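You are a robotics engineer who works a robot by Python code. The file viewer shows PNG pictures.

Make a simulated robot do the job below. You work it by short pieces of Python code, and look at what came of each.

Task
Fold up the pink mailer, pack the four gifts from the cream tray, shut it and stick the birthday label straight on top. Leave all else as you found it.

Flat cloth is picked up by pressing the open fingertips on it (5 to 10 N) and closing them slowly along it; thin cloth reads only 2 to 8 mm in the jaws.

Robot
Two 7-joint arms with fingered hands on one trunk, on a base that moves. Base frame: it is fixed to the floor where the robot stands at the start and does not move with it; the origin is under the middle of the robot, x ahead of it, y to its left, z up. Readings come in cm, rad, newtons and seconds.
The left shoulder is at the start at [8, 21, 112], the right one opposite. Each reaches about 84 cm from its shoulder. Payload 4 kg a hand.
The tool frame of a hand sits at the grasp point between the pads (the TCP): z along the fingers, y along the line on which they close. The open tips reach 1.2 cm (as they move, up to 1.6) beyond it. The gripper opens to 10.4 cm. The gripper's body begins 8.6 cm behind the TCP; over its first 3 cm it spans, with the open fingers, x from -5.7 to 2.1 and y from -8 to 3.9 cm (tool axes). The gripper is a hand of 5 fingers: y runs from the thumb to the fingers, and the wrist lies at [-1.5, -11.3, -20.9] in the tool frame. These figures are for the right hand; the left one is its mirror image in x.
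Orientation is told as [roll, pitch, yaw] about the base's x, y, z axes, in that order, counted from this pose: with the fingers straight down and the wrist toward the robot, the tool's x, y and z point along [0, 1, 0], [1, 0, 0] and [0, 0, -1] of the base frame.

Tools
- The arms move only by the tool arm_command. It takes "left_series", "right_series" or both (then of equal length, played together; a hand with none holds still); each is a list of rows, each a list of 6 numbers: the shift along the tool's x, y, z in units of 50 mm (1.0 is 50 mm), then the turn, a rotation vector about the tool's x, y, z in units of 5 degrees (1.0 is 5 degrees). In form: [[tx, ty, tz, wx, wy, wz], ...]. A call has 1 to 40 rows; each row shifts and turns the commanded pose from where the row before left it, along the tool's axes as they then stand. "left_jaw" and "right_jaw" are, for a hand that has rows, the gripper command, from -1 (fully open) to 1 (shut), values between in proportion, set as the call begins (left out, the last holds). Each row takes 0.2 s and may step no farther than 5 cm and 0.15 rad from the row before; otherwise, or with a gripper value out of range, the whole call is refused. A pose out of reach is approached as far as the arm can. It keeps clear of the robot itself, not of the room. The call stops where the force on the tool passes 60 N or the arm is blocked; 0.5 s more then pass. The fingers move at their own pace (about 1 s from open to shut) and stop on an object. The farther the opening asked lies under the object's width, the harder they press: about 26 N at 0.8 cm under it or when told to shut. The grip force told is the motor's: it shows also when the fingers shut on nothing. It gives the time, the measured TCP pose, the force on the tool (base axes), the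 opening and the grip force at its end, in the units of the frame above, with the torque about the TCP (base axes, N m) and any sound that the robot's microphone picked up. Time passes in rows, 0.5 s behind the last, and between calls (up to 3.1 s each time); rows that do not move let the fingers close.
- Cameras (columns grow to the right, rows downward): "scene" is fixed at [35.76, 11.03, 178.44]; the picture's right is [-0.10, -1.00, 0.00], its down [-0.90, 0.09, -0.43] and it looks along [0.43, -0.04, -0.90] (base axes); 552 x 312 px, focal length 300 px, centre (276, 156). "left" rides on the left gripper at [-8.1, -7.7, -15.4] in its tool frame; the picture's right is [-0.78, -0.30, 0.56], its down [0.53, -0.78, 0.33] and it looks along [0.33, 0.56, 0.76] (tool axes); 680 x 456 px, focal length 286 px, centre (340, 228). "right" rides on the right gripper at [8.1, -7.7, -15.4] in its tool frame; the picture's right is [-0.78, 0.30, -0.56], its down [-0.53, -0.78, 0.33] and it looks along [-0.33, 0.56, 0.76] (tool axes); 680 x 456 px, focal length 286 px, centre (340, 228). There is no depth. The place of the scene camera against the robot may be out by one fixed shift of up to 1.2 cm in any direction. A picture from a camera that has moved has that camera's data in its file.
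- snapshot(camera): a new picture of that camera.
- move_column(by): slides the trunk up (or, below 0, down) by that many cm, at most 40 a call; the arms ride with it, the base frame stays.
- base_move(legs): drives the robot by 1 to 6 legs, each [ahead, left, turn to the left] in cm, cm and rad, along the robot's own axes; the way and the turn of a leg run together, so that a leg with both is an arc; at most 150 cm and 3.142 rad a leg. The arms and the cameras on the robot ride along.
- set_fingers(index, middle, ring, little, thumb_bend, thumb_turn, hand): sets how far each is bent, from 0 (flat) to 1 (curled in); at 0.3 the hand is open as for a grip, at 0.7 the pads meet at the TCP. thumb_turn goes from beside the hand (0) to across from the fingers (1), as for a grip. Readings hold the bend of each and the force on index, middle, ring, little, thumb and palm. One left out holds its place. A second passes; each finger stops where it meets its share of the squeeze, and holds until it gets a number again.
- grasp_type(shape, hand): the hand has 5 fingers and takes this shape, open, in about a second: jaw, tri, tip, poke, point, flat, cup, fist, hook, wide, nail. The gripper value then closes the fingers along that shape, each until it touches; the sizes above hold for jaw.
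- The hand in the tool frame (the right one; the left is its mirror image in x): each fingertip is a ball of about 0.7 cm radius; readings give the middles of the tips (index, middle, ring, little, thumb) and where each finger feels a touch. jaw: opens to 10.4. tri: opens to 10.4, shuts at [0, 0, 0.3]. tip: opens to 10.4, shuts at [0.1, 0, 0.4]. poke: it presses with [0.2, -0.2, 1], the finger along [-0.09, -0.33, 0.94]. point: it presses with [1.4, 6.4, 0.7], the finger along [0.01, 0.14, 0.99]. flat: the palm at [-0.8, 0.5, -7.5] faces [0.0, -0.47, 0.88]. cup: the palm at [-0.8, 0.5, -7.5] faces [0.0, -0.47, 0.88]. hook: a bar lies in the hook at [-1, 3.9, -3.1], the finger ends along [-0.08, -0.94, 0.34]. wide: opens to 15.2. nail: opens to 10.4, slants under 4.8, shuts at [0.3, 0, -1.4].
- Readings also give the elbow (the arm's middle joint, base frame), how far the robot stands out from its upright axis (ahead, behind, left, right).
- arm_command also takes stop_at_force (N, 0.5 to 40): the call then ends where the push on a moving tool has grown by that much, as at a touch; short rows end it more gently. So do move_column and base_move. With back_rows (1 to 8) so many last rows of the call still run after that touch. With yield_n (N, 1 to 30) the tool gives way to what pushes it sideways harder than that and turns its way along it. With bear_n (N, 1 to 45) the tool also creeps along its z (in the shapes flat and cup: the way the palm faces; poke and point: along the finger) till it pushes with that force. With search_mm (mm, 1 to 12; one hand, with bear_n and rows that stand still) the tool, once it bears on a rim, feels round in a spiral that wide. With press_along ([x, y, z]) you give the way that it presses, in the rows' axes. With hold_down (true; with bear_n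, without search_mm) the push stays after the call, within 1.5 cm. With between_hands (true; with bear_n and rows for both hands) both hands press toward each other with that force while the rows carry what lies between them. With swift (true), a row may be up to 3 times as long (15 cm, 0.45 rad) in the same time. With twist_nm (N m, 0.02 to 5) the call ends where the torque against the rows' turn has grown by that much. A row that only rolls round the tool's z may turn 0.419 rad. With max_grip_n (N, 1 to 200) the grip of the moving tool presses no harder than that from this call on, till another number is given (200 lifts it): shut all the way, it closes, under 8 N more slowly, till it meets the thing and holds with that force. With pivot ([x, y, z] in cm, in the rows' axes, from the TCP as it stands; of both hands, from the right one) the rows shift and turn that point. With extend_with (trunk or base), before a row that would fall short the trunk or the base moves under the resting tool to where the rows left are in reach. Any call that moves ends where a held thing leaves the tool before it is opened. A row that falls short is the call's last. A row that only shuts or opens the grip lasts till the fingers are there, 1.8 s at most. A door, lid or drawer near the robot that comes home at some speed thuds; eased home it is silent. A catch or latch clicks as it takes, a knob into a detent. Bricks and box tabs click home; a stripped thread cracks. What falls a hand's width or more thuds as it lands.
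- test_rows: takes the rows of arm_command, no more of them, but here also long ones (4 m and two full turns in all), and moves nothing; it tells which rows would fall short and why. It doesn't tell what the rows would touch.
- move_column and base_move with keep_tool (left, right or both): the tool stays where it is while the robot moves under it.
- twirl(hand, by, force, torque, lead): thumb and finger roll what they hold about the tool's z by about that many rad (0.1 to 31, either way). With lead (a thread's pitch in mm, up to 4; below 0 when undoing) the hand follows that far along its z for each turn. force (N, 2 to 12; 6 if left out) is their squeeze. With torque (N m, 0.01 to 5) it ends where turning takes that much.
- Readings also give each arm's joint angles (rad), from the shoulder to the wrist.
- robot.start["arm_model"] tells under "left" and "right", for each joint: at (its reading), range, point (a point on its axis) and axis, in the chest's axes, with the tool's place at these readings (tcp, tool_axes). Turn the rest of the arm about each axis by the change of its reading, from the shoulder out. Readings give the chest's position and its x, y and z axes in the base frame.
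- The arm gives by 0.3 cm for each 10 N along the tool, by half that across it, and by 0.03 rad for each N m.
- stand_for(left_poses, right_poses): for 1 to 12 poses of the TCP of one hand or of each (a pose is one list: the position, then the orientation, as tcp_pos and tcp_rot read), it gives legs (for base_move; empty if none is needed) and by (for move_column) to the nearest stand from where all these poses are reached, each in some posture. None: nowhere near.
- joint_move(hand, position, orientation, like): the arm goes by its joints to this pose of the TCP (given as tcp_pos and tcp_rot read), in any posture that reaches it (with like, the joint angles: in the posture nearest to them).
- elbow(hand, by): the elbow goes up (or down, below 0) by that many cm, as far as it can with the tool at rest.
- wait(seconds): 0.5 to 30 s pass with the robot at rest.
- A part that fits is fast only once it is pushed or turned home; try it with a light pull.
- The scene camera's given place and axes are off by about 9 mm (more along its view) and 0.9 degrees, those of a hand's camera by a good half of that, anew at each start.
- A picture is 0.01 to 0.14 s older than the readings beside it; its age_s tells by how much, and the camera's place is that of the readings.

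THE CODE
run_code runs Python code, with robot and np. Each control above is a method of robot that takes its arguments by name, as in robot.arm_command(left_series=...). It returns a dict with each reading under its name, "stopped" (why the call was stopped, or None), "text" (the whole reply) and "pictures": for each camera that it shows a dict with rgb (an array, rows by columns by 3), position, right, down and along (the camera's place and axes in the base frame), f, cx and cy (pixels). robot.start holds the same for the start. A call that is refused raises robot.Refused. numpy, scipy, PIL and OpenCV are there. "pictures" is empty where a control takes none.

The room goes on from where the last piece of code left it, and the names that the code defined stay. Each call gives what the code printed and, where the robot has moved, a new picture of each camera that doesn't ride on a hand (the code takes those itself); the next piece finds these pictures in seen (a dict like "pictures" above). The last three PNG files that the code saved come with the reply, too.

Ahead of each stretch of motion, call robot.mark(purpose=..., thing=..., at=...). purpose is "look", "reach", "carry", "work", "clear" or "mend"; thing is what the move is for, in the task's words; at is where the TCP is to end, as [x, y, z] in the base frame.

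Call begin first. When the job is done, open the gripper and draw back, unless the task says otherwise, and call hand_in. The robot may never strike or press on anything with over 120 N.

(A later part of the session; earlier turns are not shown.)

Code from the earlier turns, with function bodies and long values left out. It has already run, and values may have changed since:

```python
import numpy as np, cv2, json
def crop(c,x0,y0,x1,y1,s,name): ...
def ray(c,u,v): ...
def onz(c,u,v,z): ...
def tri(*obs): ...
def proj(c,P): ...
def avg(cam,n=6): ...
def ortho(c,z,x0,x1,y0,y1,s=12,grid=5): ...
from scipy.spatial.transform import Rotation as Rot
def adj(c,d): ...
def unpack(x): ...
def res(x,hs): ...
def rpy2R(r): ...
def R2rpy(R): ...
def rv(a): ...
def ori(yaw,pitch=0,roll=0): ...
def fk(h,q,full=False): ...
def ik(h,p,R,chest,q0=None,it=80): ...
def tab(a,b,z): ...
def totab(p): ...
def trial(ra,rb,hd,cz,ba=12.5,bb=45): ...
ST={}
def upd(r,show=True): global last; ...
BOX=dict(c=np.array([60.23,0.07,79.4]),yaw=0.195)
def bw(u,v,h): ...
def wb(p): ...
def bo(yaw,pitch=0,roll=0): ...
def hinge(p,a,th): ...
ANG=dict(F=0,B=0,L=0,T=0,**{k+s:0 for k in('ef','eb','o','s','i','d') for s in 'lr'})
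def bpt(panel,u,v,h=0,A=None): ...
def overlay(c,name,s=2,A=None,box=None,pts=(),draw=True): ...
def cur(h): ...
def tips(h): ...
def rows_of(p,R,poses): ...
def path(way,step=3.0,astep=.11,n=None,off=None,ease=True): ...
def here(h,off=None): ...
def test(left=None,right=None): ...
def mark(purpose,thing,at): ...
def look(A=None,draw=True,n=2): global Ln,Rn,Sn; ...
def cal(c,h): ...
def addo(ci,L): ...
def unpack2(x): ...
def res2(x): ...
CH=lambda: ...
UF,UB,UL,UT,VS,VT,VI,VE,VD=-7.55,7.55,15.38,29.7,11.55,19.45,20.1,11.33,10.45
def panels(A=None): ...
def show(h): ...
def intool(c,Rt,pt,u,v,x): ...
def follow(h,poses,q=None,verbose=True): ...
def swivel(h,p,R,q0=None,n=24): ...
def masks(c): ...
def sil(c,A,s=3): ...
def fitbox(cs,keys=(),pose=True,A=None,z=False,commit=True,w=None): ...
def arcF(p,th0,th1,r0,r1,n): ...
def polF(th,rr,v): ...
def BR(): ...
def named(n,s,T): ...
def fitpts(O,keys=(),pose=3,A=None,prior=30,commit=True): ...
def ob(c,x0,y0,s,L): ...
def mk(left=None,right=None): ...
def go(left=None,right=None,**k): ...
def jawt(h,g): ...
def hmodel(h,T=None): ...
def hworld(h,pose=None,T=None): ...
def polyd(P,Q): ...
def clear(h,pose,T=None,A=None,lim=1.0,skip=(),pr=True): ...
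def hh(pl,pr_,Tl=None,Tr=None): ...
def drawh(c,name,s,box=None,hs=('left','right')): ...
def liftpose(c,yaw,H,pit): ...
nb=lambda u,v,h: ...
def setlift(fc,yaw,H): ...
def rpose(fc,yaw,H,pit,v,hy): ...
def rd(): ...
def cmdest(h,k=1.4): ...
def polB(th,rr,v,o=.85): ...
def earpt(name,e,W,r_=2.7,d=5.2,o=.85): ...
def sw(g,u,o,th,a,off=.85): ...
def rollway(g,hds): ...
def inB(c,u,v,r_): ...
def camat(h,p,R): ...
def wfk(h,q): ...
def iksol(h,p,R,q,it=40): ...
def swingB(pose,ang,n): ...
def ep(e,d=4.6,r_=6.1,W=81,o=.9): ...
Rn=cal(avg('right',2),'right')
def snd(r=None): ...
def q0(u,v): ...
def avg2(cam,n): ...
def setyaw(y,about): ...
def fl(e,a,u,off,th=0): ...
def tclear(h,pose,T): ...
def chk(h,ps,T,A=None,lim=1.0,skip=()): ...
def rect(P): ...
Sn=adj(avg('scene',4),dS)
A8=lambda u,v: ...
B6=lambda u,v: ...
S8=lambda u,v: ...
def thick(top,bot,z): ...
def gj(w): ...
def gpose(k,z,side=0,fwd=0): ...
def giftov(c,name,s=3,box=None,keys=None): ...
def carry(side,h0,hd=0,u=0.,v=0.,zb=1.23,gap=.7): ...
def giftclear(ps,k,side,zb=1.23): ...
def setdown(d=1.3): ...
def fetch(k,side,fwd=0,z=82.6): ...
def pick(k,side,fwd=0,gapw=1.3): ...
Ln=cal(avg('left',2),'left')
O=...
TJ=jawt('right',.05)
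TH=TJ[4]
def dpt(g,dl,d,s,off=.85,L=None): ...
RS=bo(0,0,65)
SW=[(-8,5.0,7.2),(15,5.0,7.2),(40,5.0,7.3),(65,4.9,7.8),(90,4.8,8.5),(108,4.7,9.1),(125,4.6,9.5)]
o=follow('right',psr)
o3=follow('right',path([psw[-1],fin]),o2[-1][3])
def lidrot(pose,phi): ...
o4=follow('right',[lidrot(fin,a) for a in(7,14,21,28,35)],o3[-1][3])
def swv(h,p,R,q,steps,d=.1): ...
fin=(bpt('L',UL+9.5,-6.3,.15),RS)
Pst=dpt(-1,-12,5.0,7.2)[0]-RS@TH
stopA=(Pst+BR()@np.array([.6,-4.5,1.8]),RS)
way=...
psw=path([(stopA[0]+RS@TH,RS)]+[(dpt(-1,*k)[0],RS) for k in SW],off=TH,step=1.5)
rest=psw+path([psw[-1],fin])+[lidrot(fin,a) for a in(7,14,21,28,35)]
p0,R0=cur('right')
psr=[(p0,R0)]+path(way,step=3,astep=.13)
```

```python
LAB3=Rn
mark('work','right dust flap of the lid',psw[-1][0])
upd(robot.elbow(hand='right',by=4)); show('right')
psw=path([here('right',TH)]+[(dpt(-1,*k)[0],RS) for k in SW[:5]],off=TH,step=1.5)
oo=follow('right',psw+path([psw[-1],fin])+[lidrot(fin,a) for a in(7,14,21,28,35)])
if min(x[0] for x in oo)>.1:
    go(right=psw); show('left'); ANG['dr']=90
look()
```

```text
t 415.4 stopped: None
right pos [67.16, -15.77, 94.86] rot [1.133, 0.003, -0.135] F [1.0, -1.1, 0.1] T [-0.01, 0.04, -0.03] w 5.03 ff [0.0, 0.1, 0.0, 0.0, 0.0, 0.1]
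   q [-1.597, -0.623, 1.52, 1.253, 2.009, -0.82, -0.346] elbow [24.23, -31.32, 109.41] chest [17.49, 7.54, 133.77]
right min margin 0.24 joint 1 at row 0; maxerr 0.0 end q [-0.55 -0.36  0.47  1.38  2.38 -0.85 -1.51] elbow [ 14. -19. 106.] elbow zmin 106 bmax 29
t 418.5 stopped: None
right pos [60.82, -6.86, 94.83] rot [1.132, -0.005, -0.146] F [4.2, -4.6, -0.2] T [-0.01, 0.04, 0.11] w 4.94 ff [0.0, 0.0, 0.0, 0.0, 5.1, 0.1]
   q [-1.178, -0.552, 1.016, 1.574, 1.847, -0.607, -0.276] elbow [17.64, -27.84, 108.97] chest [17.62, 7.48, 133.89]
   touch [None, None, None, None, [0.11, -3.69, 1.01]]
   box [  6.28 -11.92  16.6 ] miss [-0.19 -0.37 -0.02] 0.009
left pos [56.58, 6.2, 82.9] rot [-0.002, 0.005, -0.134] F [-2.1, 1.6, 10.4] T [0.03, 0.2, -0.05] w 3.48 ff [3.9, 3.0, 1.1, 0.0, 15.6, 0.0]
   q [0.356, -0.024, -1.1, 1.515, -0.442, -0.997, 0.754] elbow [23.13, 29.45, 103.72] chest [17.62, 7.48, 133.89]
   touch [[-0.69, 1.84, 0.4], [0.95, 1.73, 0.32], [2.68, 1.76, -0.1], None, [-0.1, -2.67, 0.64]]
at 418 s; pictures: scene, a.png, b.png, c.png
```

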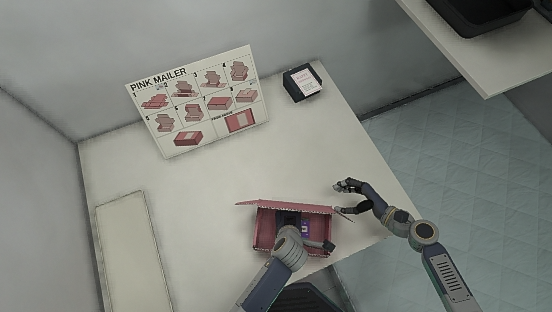

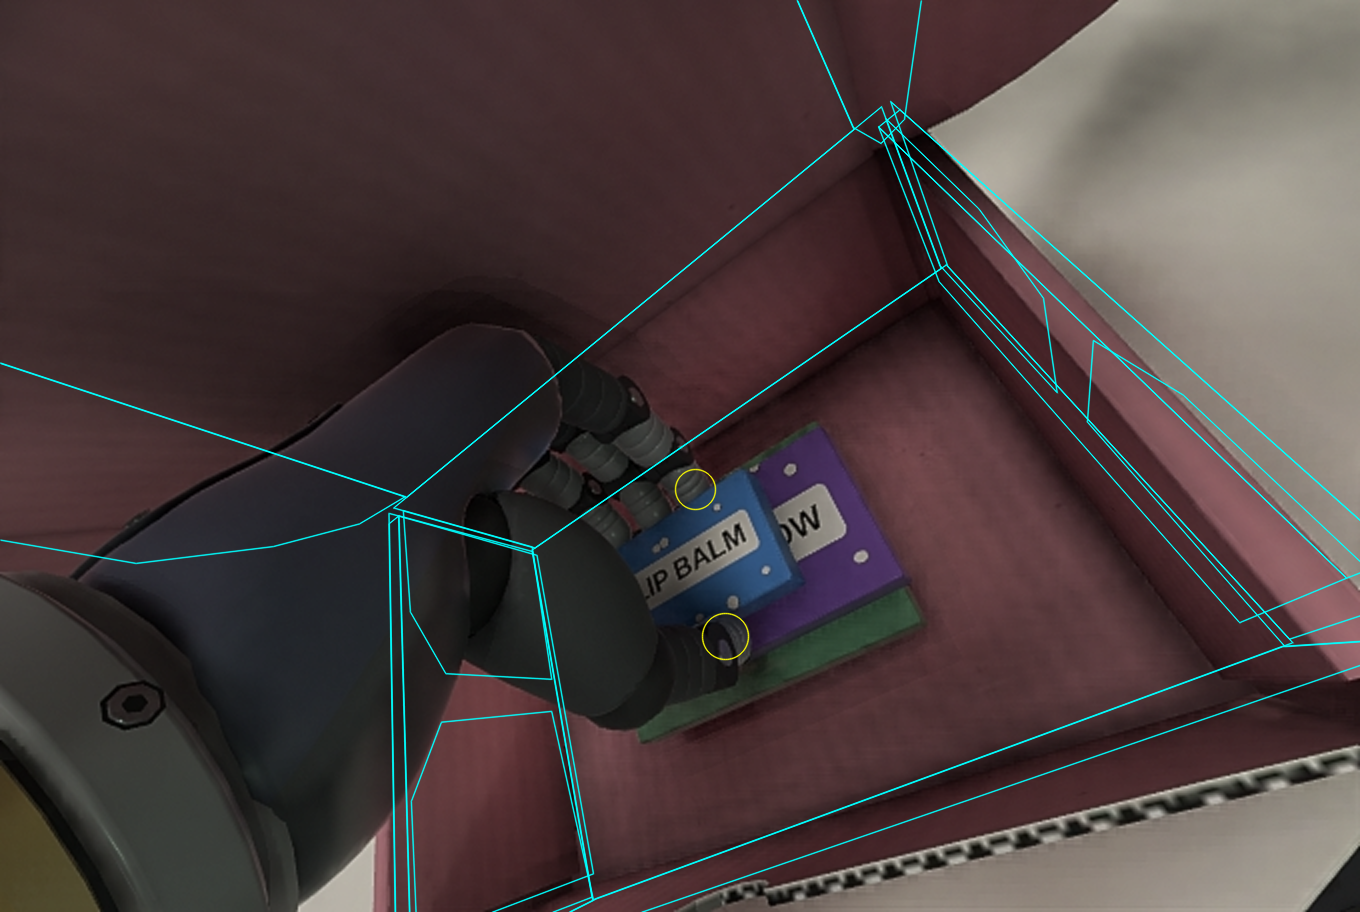

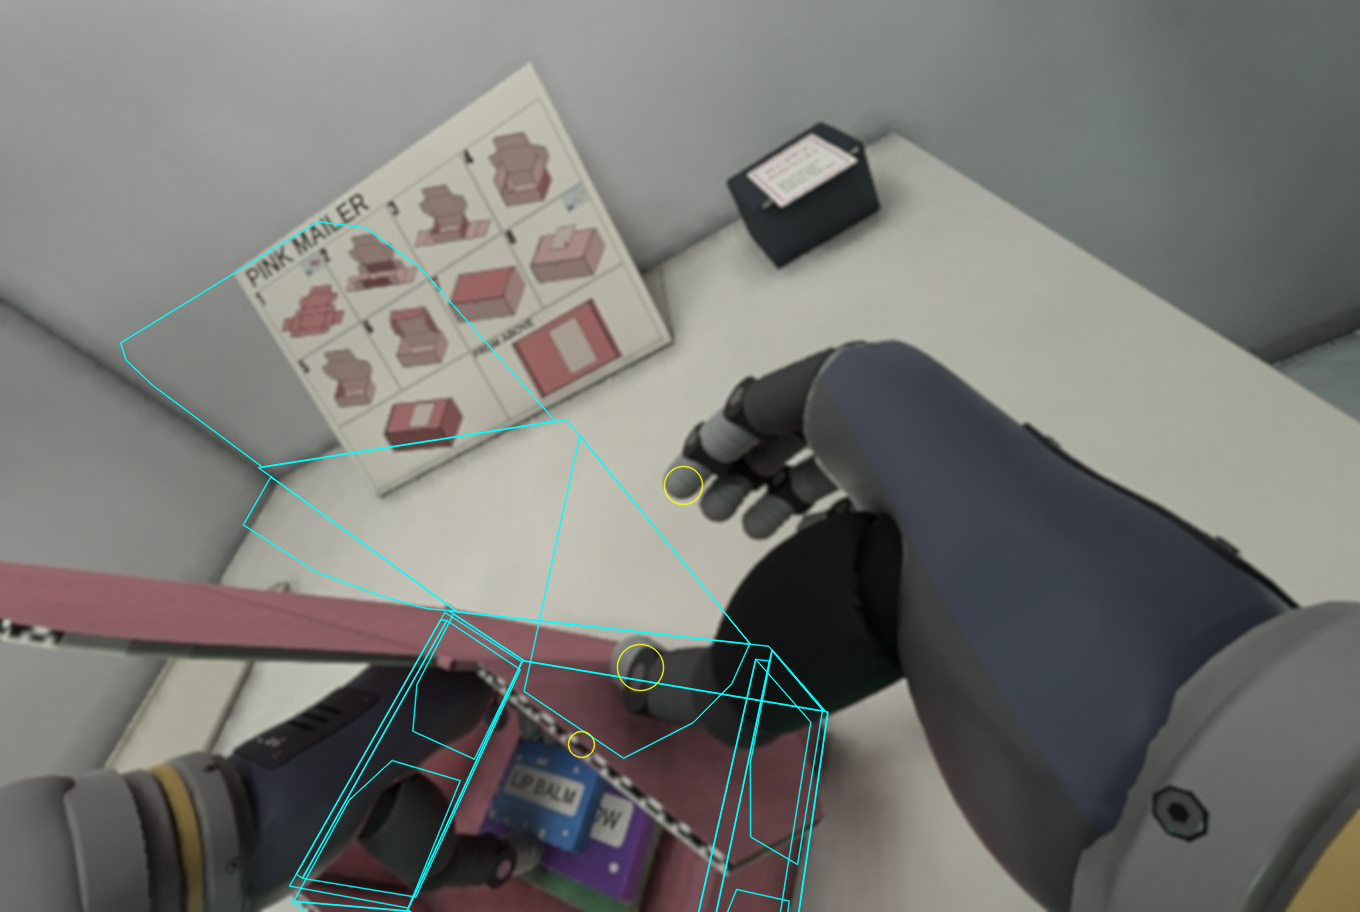

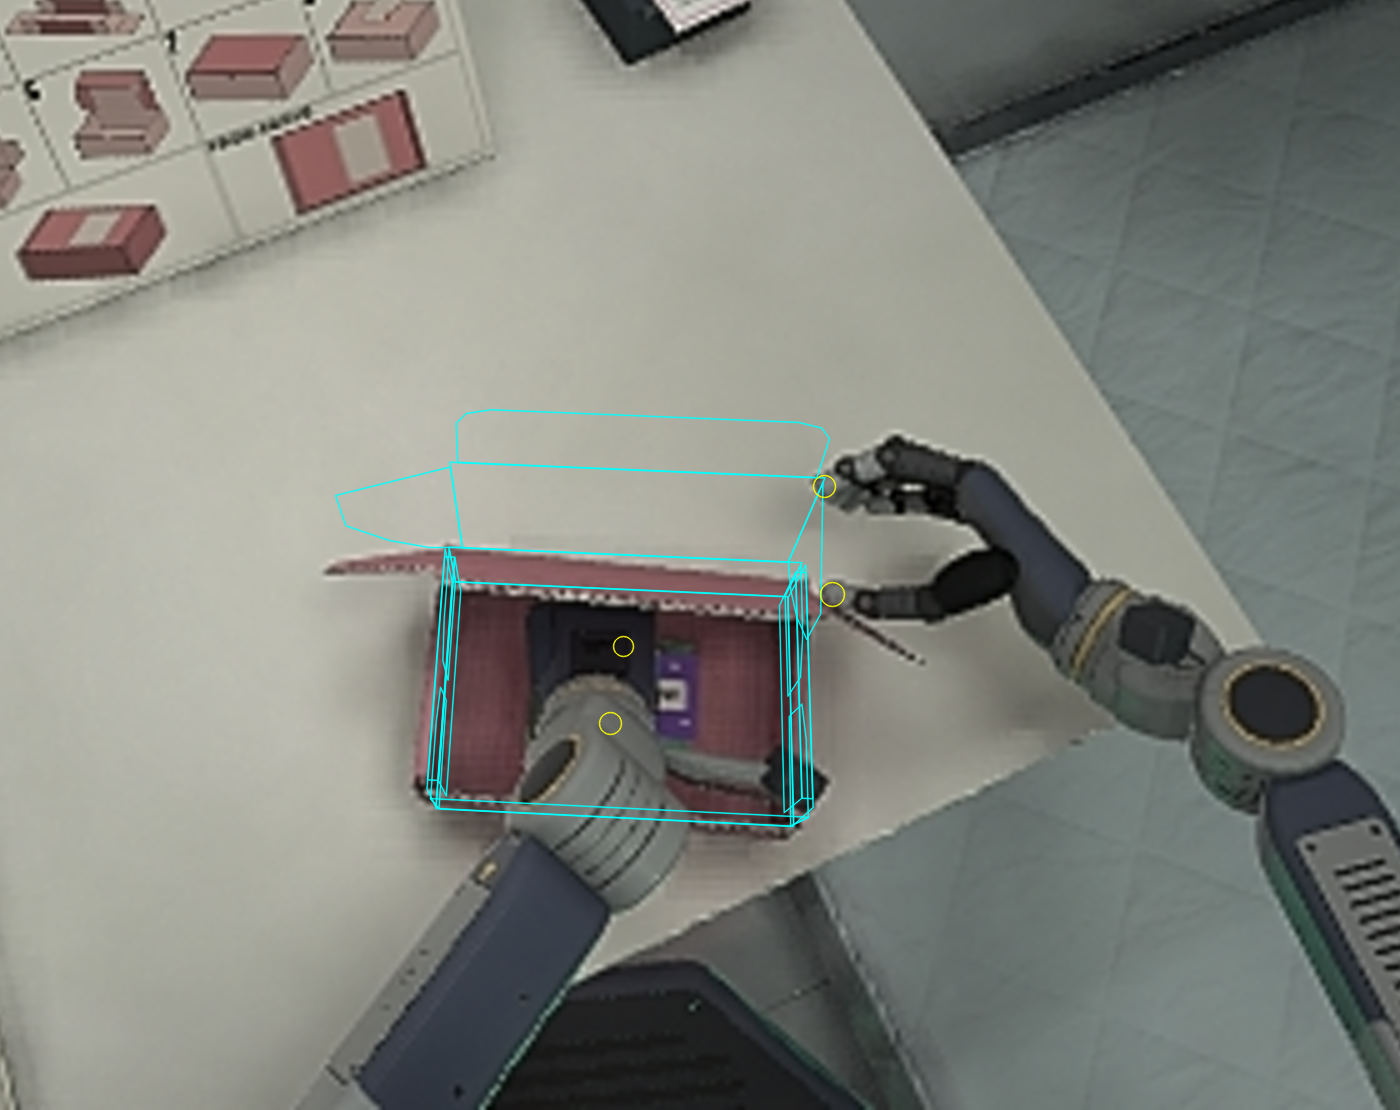

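```python
look(draw=False)
crop(Sn,225,185,365,265,9,'c.png')
```

```text
at 418 s; pictures: a.png, b.png, c.png
```

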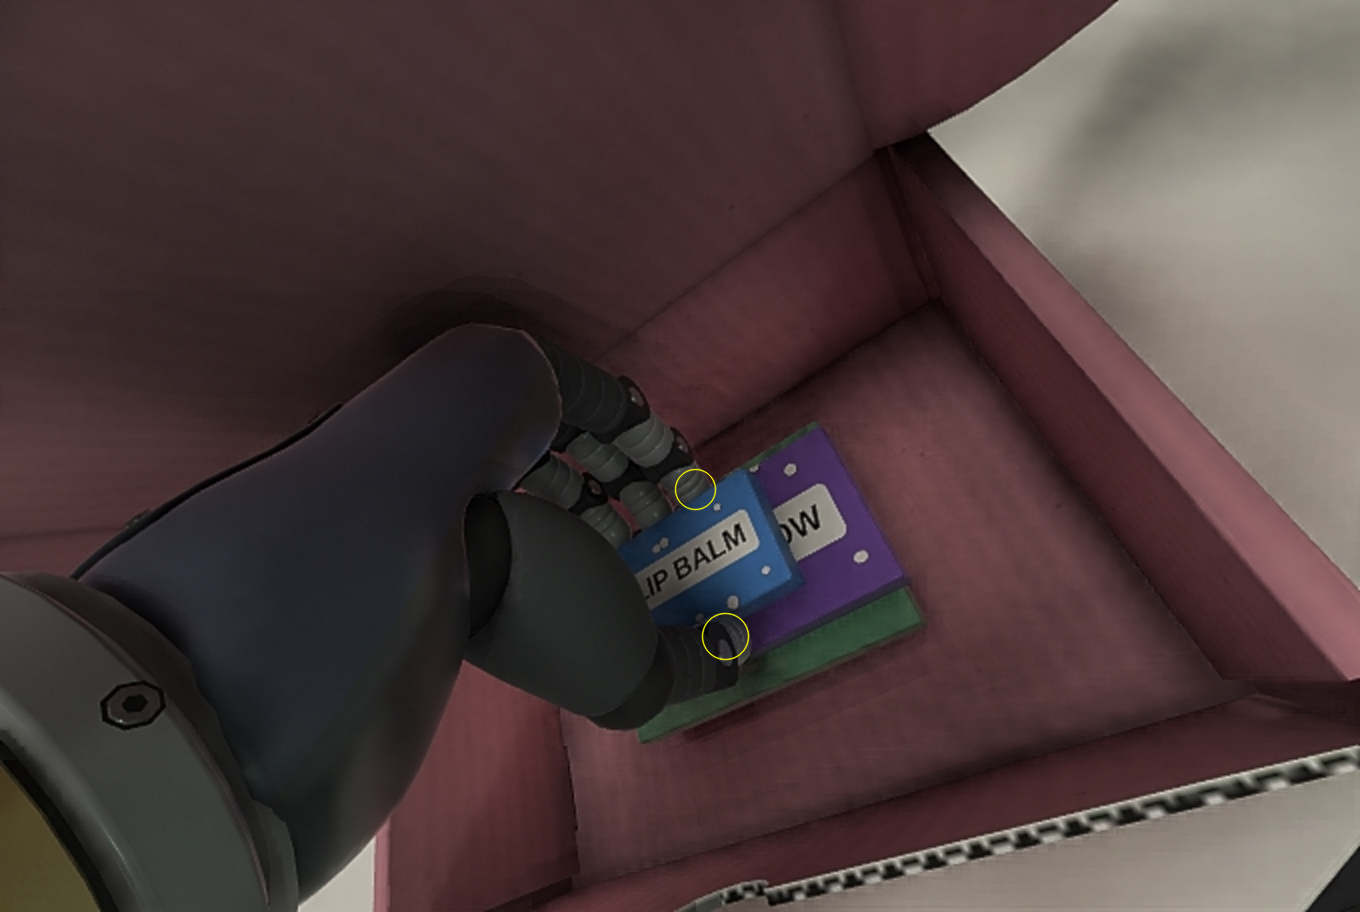

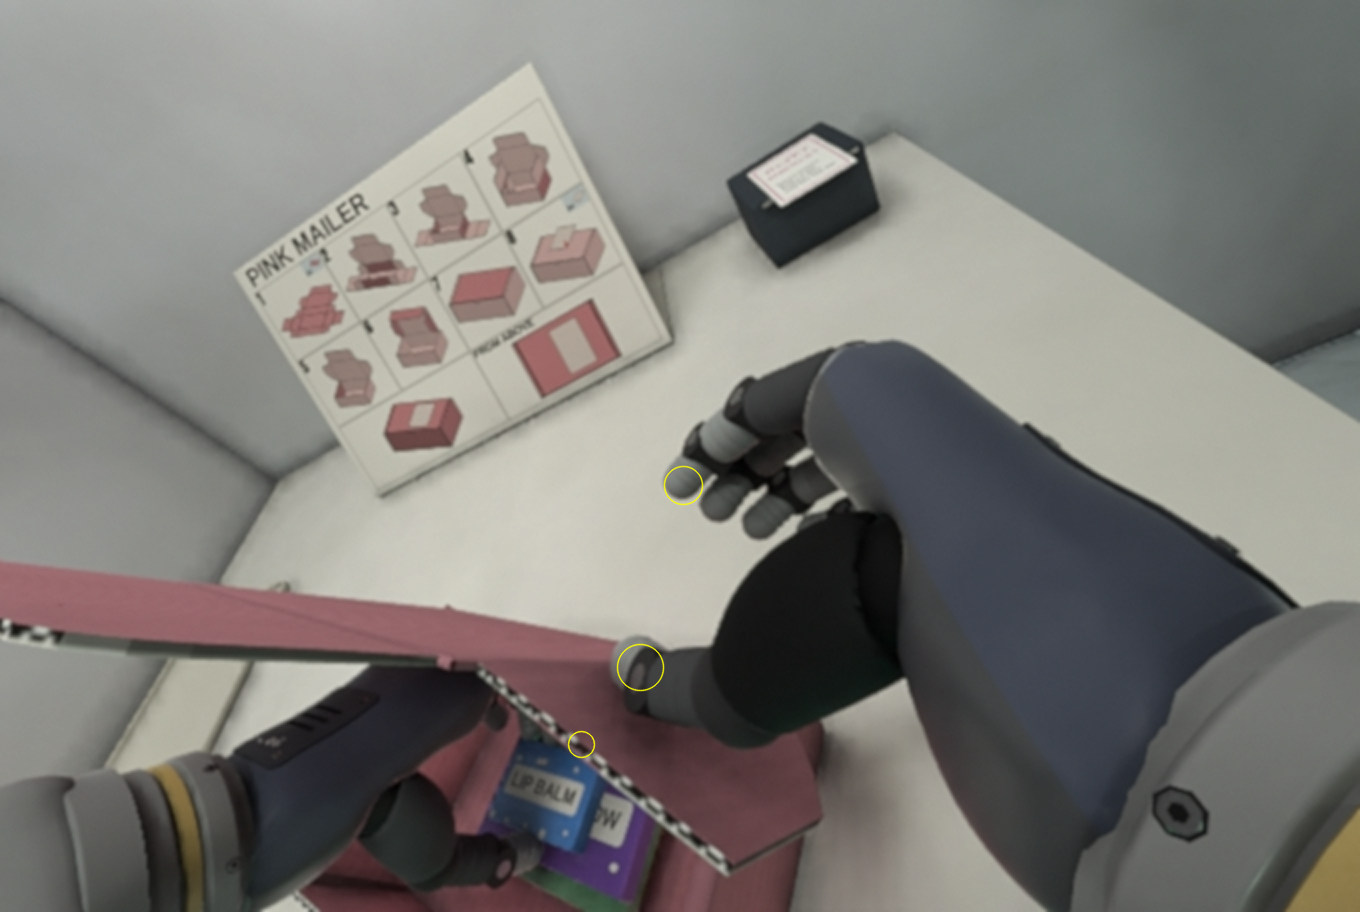

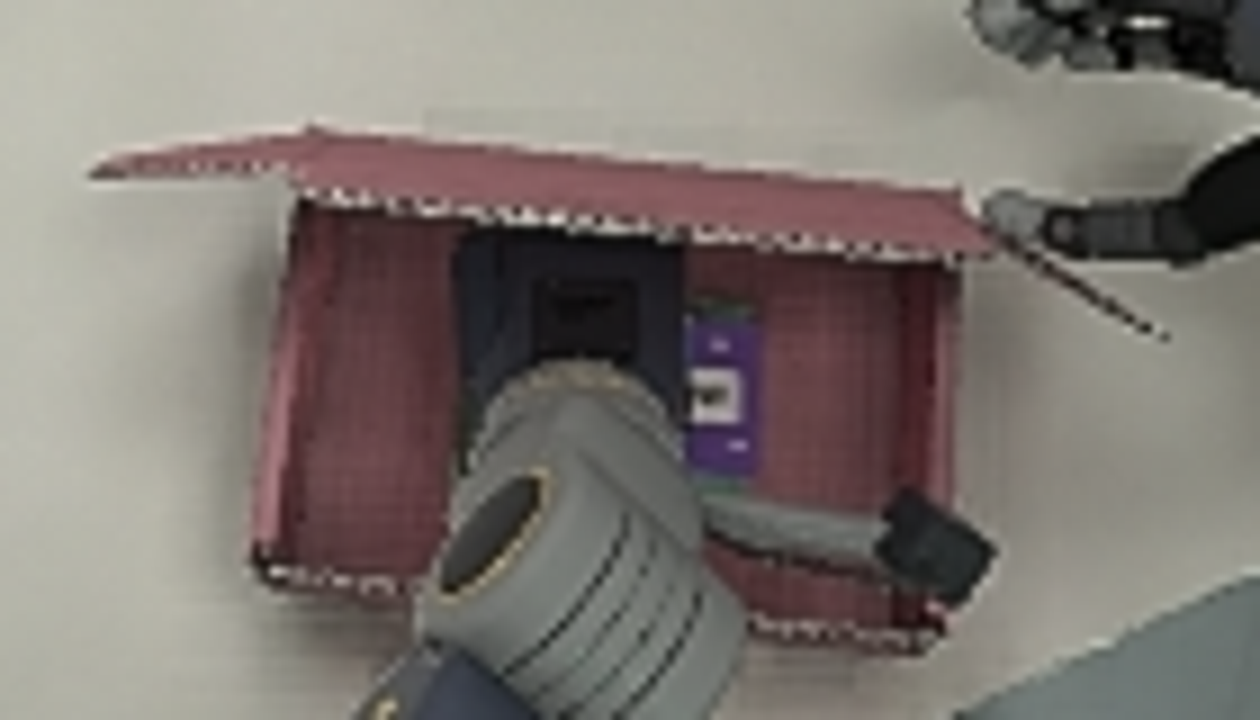

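```python
O=ob(Sn,225,185,9,[('dA',1,92,178),('dA',-1,1168,340),('fw',-1,935,645),('fw',1,257,566),('tf',1,251,548),('tuck',-1,993,250),('bw',1,310,127),('bw',-1,960,189)])+ob(Rn,0,0,2,[('dA',-1,728,872),('dB',-1,822,818),('tuck',-1,445,662),('bw',1,448,606)])+ob(Ln,0,0,2,[('notch',-1,874,152),('sb',-1,940,298),('fn',-1,768,896),('sif',-1,1350,681)])
ANG.update(dr=30,L=28)
fitpts(O,keys=('F','B','L','dr','dl'),prior=20)
clear('left',cur('left'),None,None,2.5); clear('right',cur('right'),None,None,2.5)
print(wb(cur('left')[0]).round(2), wb(tips('right')[4]).round(2), 'front right corner',totab(bw(-7.7,-11.7,0)).round(1))
overlay(Ln,'a.png');overlay(Rn,'b.png'); drawh(Rn,'c.png',2)
```

```text
rms cm 0.26 c [55.86  6.37 78.23] yaw -0.200 tilt deg [0. 0.] {'F': '88+-1', 'B': '90+-1', 'L': '22+-2', 'dr': '25+-2', 'dl': '11+-2'}
  worst [('sb', -1, np.float64(0.88)), ('tuck', -1, np.float64(0.53)), ('tuck', -1, np.float64(0.52)), ('bw', -1, np.float64(0.45))]
left [('B', 'mf', np.float64(1.7)), ('L', 'mf', np.float64(0.9))]
right [('L', 'ttip', np.float64(0.8)), ('dr', 'ttip', np.float64(0.2))]
[ 0.74 -0.02  4.67] [  4.37 -11.91  16.45] front right corner [ 1.9 34.  78.2]
at 418 s; pictures: a.png, b.png, c.png
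```

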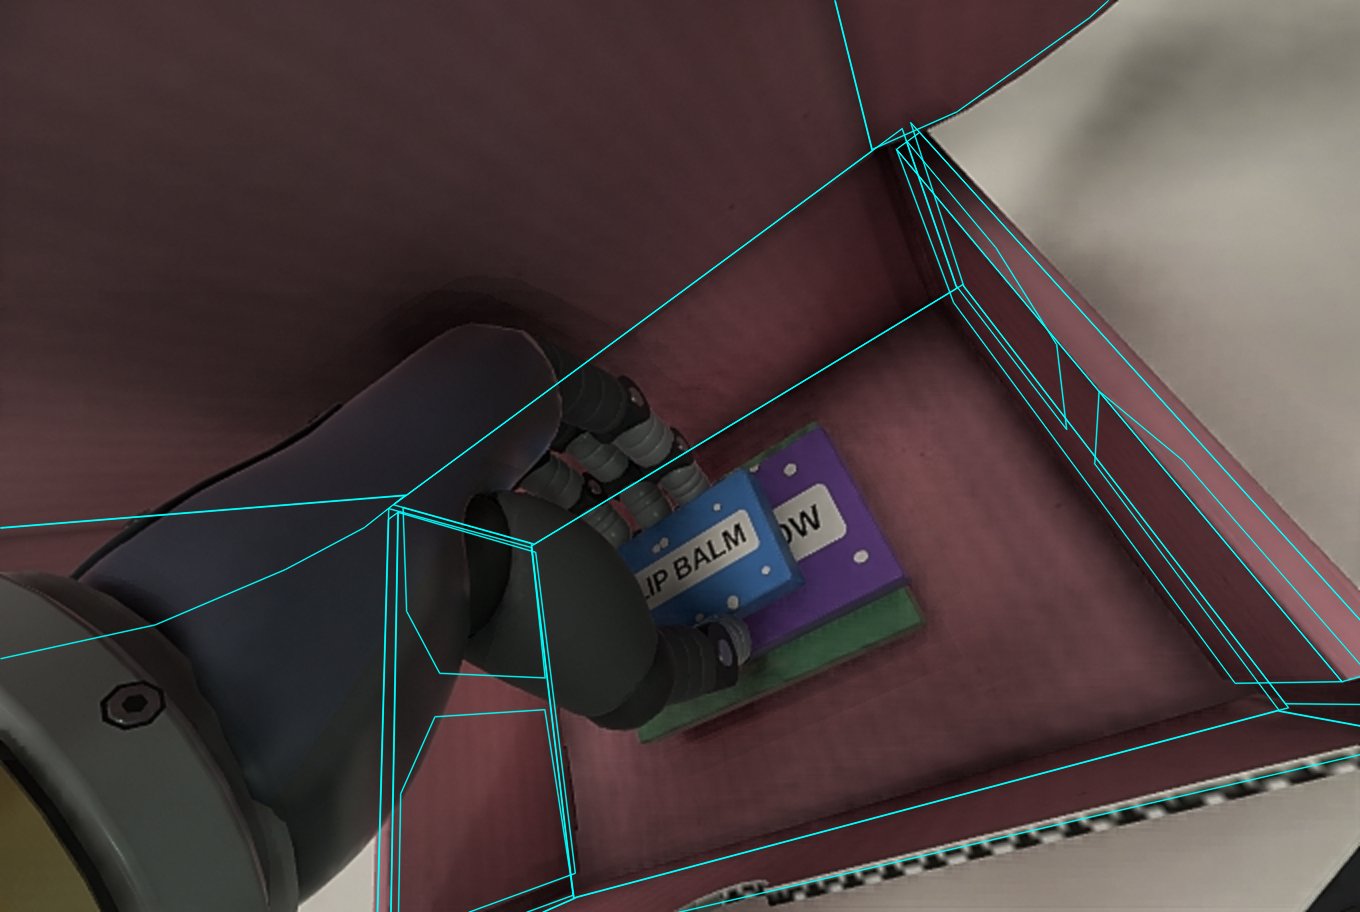

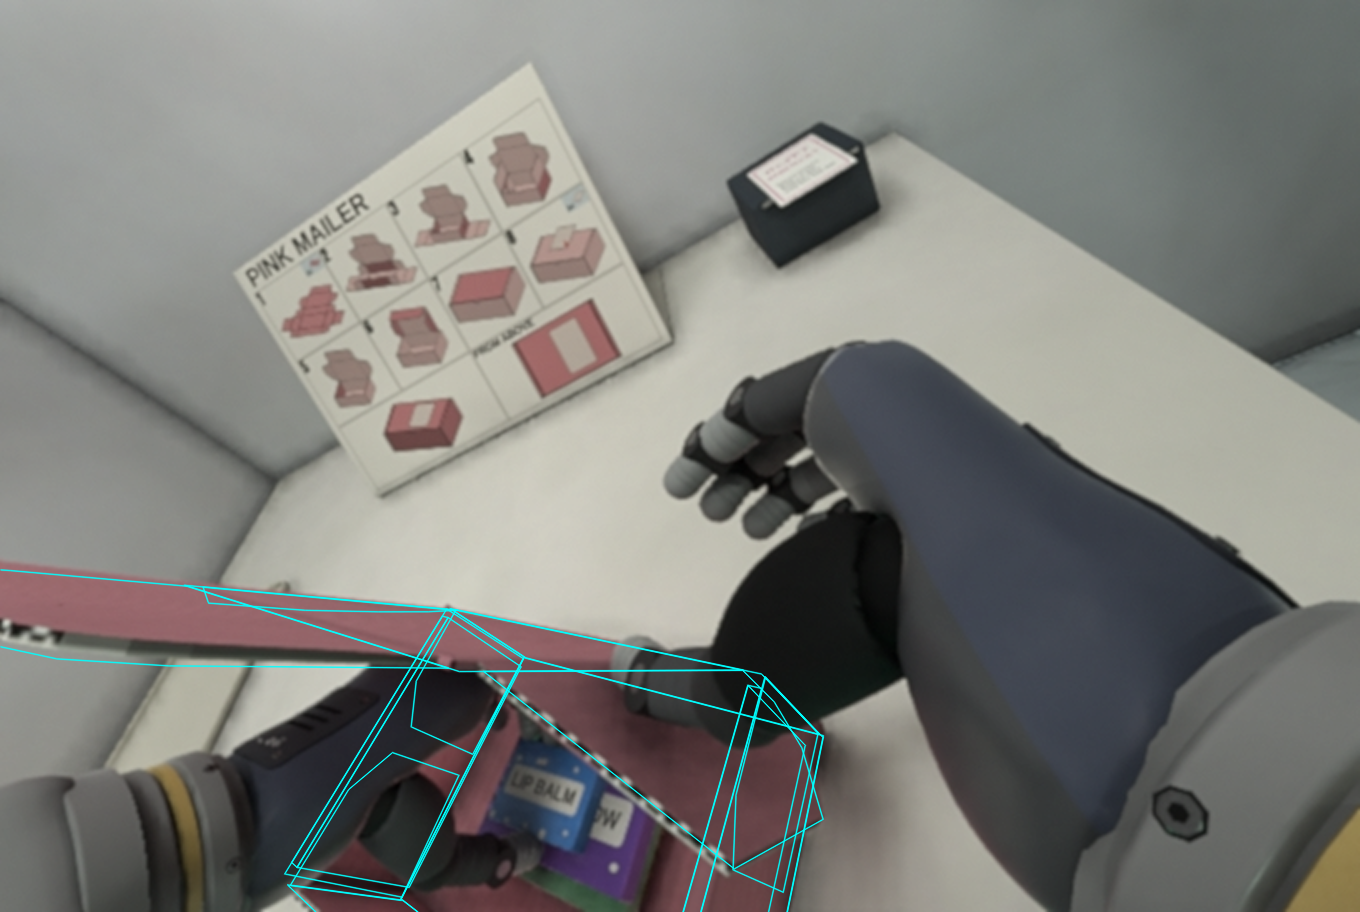

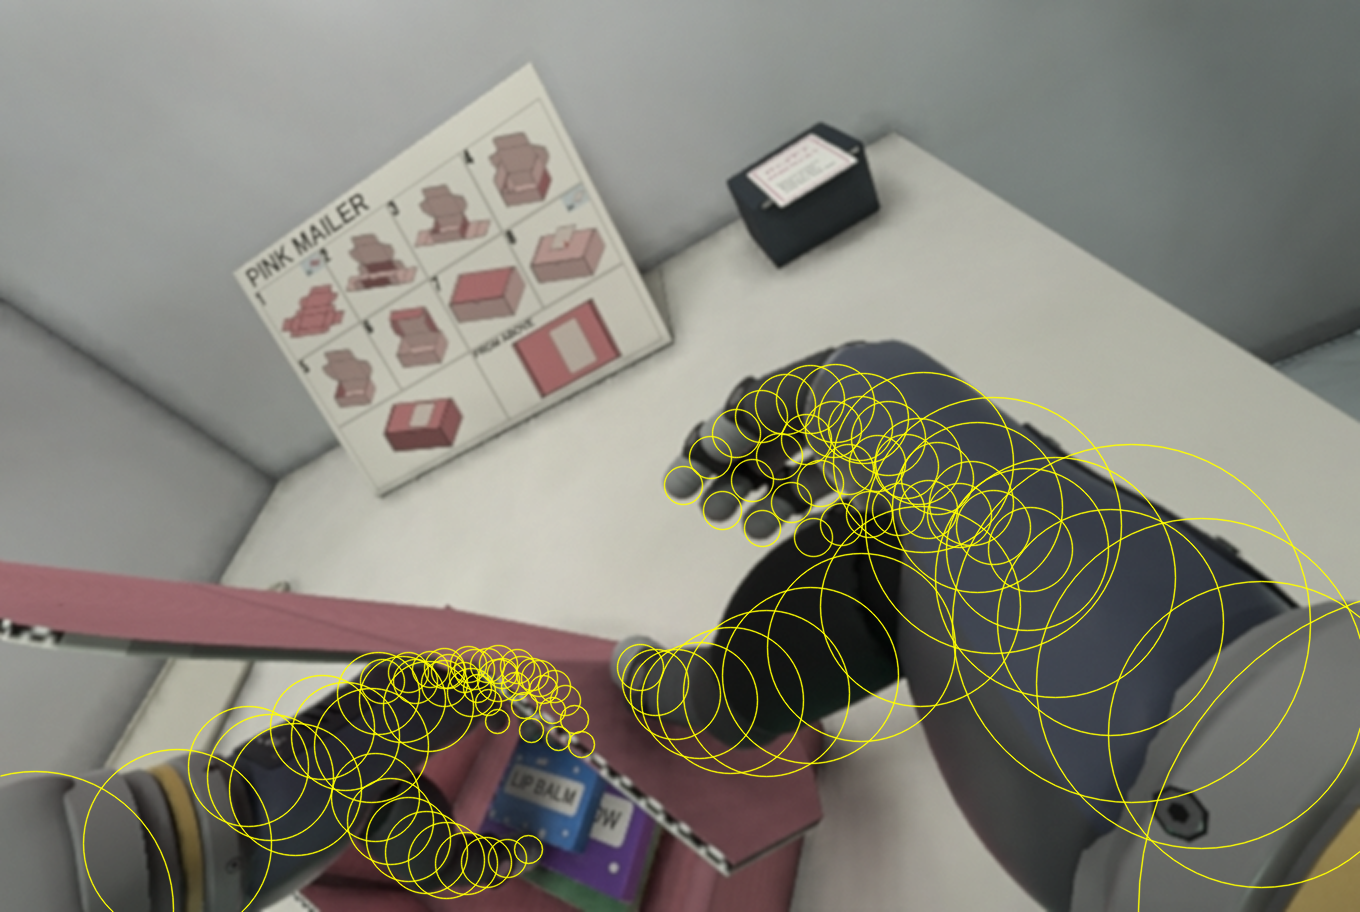

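```python
ANG['dl']=6
TC=jawt('left',1.0); FC=np.array([.25,.7,.4])
print(TC.round(2))
# blue gift's top corners from the left camera
for uv in((748,470),(803,577)): print(wb(onz(Ln,uv[0]/2,uv[1]/2,78.23+4.8)).round(2))
for u in(.6,1.2):
  for pi in(12,20,25,30):
    R=bo(0,pi); pose=(bw(u,.3,4.8+.7)-R@FC,R)
    q,e,m,j,el=iksol('left',*pose,ST['left_joint angles'])
    P,r_,N=hworld('left',pose,TC); B=np.array([wb(p) for p in P]); i=np.argmax(B[:,0]+r_)
    print(u,pi,'front-most',N[i],(B[i]+[r_[i],0,0]).round(1),clear('left',pose,TC,dict(L=2,B=88,dr=110),2.5,('base',),False),'margin %.2f j%d'%(m,j))
```

```text
[[-0.6  0.7  0.4]
 [ 1.1  0.7  0.4]
 [ 2.7  0.8  0. ]
 [ 4.2  1.  -1.2]
 [-0.  -0.8  0.3]]
[ 2.4  -2.78  4.8 ]
[-1.48 -3.2   4.8 ]
0.6 12 front-most mf [ 5.3  1.2 10.6] [] margin 0.76 j6
0.6 20 front-most mf [ 6.   1.1 11.4] [('B', 'mf', np.float64(2.3)), ('L', 'mf', np.float64(1.8))] margin 0.65 j6
0.6 25 front-most palm [ 6.6  0.1 14. ] [('B', 'mf', np.float64(2.0)), ('L', 'palm', np.float64(1.3))] margin 0.60 j6
0.6 30 front-most palm [ 7.3  3.8 13.6] [('B', 'mf', np.float64(1.5)), ('L', 'palm', np.float64(0.5)), ('T', 'wrist', np.float64(2.2))] margin 0.55 j6
1.2 12 front-most mf [ 5.9  1.1 10.6] [('B', 'mf', np.float64(2.4)), ('L', 'mf', np.float64(1.9))] margin 0.76 j6
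1.2 20 front-most mf [ 6.6  1.1 11.4] [('B', 'mf', np.float64(1.7)), ('L', 'mf', np.float64(1.2))] margin 0.66 j6
1.2 25 front-most palm [ 7.2  0.  14. ] [('B', 'mf', np.float64(1.4)), ('L', 'palm', np.float64(0.7))] margin 0.61 j6
1.2 30 front-most palm [ 7.9  3.8 13.6] [('B', 'mf', np.float64(1.0)), ('L', 'palm', np.float64(-0.1)), ('T', 'wrist', np.float64(1.6))] margin 0.56 j6
at 418 s; pictures: none, as the robot has not moved
```

```python
RS=bo(0,0,65)
st=dpt(-1,-2,5.3,7.2,L=1)[0]
psr=path([here('right',TH),(here('right',TH)[0]+BR()@np.array([2.2,-1.2,0]),RS),(st,RS)],off=TH,n=6)
p,R=cur('left'); up=(p+BR()@np.array([-.3,0,1.65]),R)
psl=[(p,R)]*2+path([(p,R),up],n=4)
mark('mend','prop the lid upright for the right dust flap',up[0])
go(psl,psr,left_jaw=gj(5.0))
R1_=bo(0,12)
go(left=path([here('left',FC),(bw(.6,.3,5.85),R1_)],off=FC,n=5),left_jaw=1,max_grip_n=20)
look()
```

```text
t 420.2 stopped: None
left pos [56.17, 6.24, 84.14] rot [-0.001, 0.003, -0.132] F [0.0, -0.3, 0.3] T [0.01, 0.01, -0.02] w 5.1 ff [0.0, 0.0, 0.0, 0.1, 0.1, 0.0]
   q [0.356, -0.047, -1.087, 1.567, -0.447, -1.03, 0.723] elbow [22.6, 29.53, 103.95] chest [17.67, 7.53, 133.77]
   box [ 0.33 -0.06  5.91] miss [-0.12 -0.02 -0.41] 0.003
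right pos [64.37, -11.01, 93.48] rot [1.138, 0.007, -0.197] F [0.1, -0.7, -0.1] T [-0.01, 0.0, -0.01] w 5.07 ff [0.0, 0.0, 0.0, 0.1, 0.0, 0.1]
   q [-1.328, -0.51, 1.257, 1.412, 1.878, -0.691, -0.307] elbow [19.96, -27.75, 108.1] chest [17.67, 7.53, 133.77]
   box [ 11.8  -15.34  15.25] miss [0.18 0.58 0.1 ] 0.008
t 421.8 stopped: None
left pos [55.81, 6.43, 84.54] rot [-0.003, 0.21, -0.198] F [-0.4, -0.1, -0.5] T [-0.01, -0.01, -0.02] w 1.15 ff [0.1, 0.1, 0.0, 0.0, 0.0, 0.1]
   q [0.279, 0.18, -1.101, 1.536, -0.101, -1.264, 0.663] elbow [29.31, 31.46, 104.27] chest [17.69, 7.54, 133.77]
   box [-0.06  0.05  6.31] miss [-0.06  0.01 -0.08] 0.004
at 422 s; pictures: scene, a.png, b.png, c.png
```

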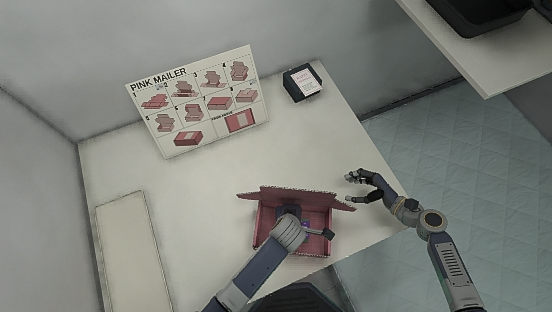

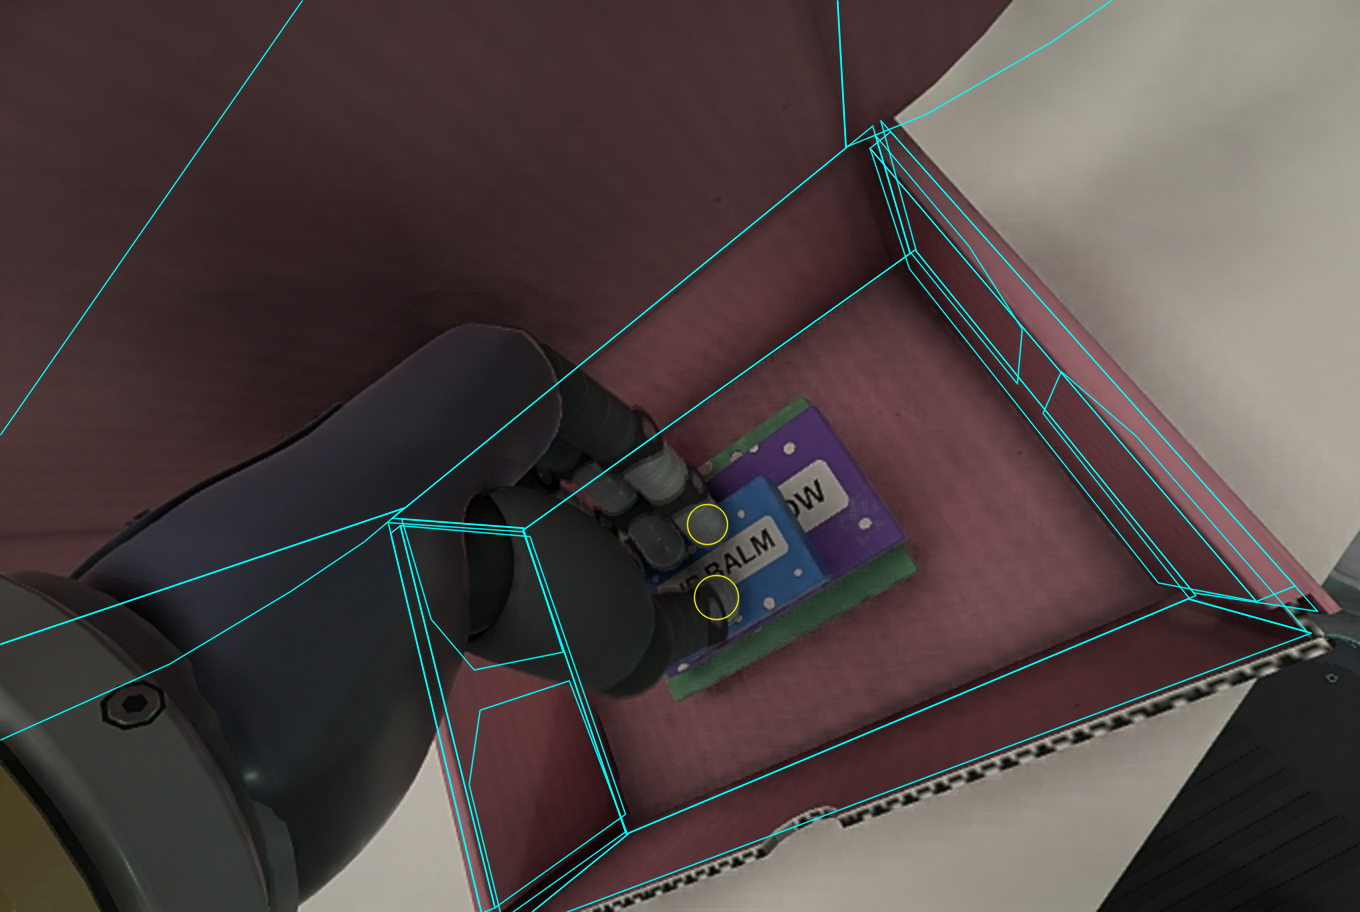

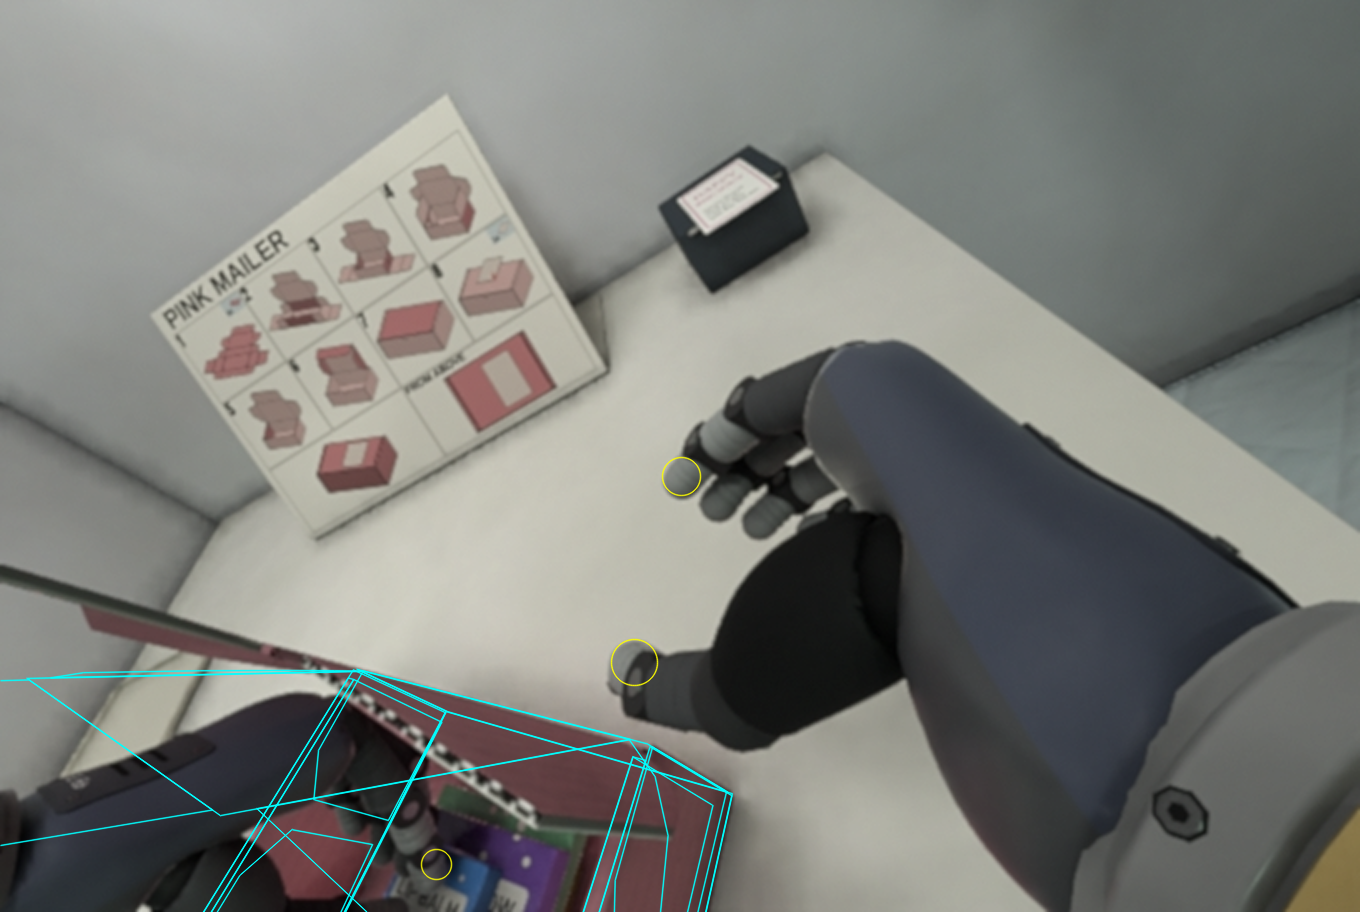

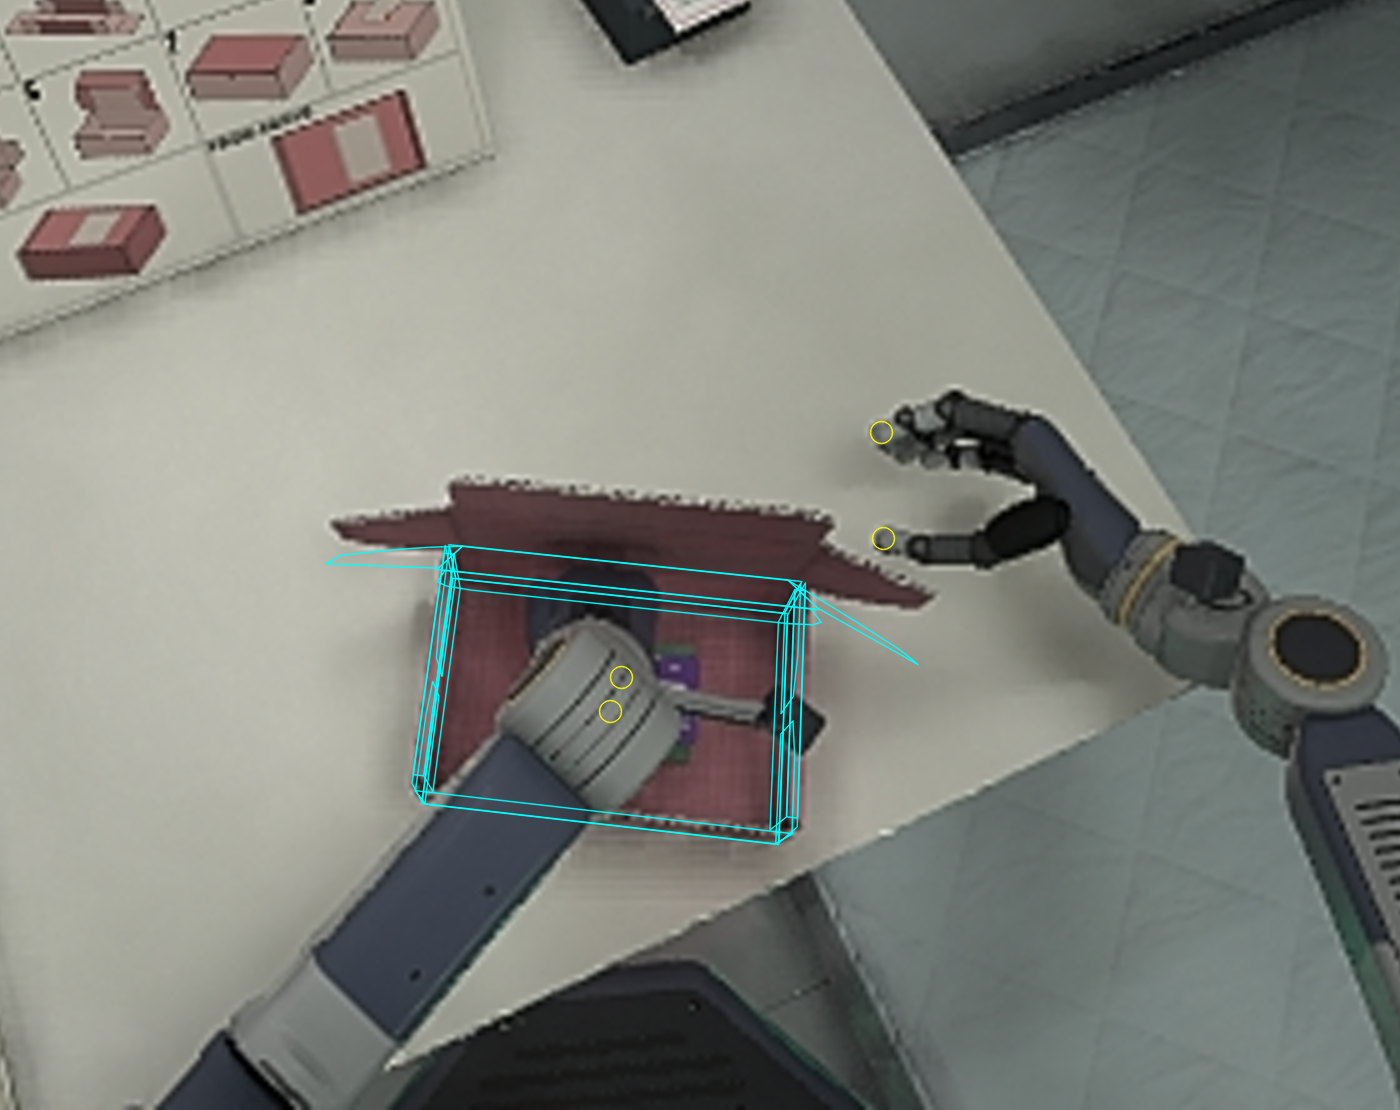

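```python
BOX['c']=bw(.05,-.25,0); BOX['yaw']=-.195; ANG.update(L=8,dr=15,F=86.5)
way=[here('left',FC),(bw(.75,.3,5.45),bo(0,17)),(bw(.95,.3,5.3),bo(0,28))]
go(left=path(way,off=FC,n=6))
upd(robot.arm_command(left_series=[[0.]*6]*3,bear_n=14,hold_down=True,press_along=list(map(float,cur('left')[1].T@np.array([0,0,-1.]))))); show('left'); print(np.array([wb(t) for t in tips('left')]).round(2))
ANG.update(L=2)
look()
```

```text
t 423.8 stopped: None
left pos [56.44, 6.03, 84.22] rot [0.001, 0.484, -0.197] F [-0.7, 0.1, 3.3] T [0.0, -0.16, 0.04] w 0.03 ff [0.0, 1.9, 0.1, 0.0, 0.1, 0.0]
   q [0.073, 0.454, -0.995, 1.311, 0.272, -1.442, 0.682] elbow [37.52, 31.13, 106.4] chest [17.66, 7.55, 133.78]
   touch [None, [1.01, 4.01, -8.3], None, None, None]
   box [0.59 0.03 5.99] miss [ 0.06 -0.03  0.01] 0.005
t 424.7 stopped: None
left pos [56.64, 6.01, 84.18] rot [-0.002, 0.477, -0.198] F [-1.0, 1.9, 12.4] T [-0.07, -0.17, 0.01] w 0.03 ff [0.0, 2.3, 0.0, 0.1, 0.1, 0.0]
   q [0.072, 0.454, -0.993, 1.302, 0.272, -1.431, 0.681] elbow [37.52, 31.13, 106.4] chest [17.61, 7.58, 133.74]
   touch [None, [1.02, 4.06, -8.25], None, None, None]
[[ 0.85 -0.14  5.6 ]
 [ 0.88  1.13  5.55]
 [ 1.22  2.76  5.76]
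 [ 1.82  4.26  6.74]
 [ 0.32  0.26  5.98]]
at 425 s; pictures: scene, a.png, b.png, c.png
```

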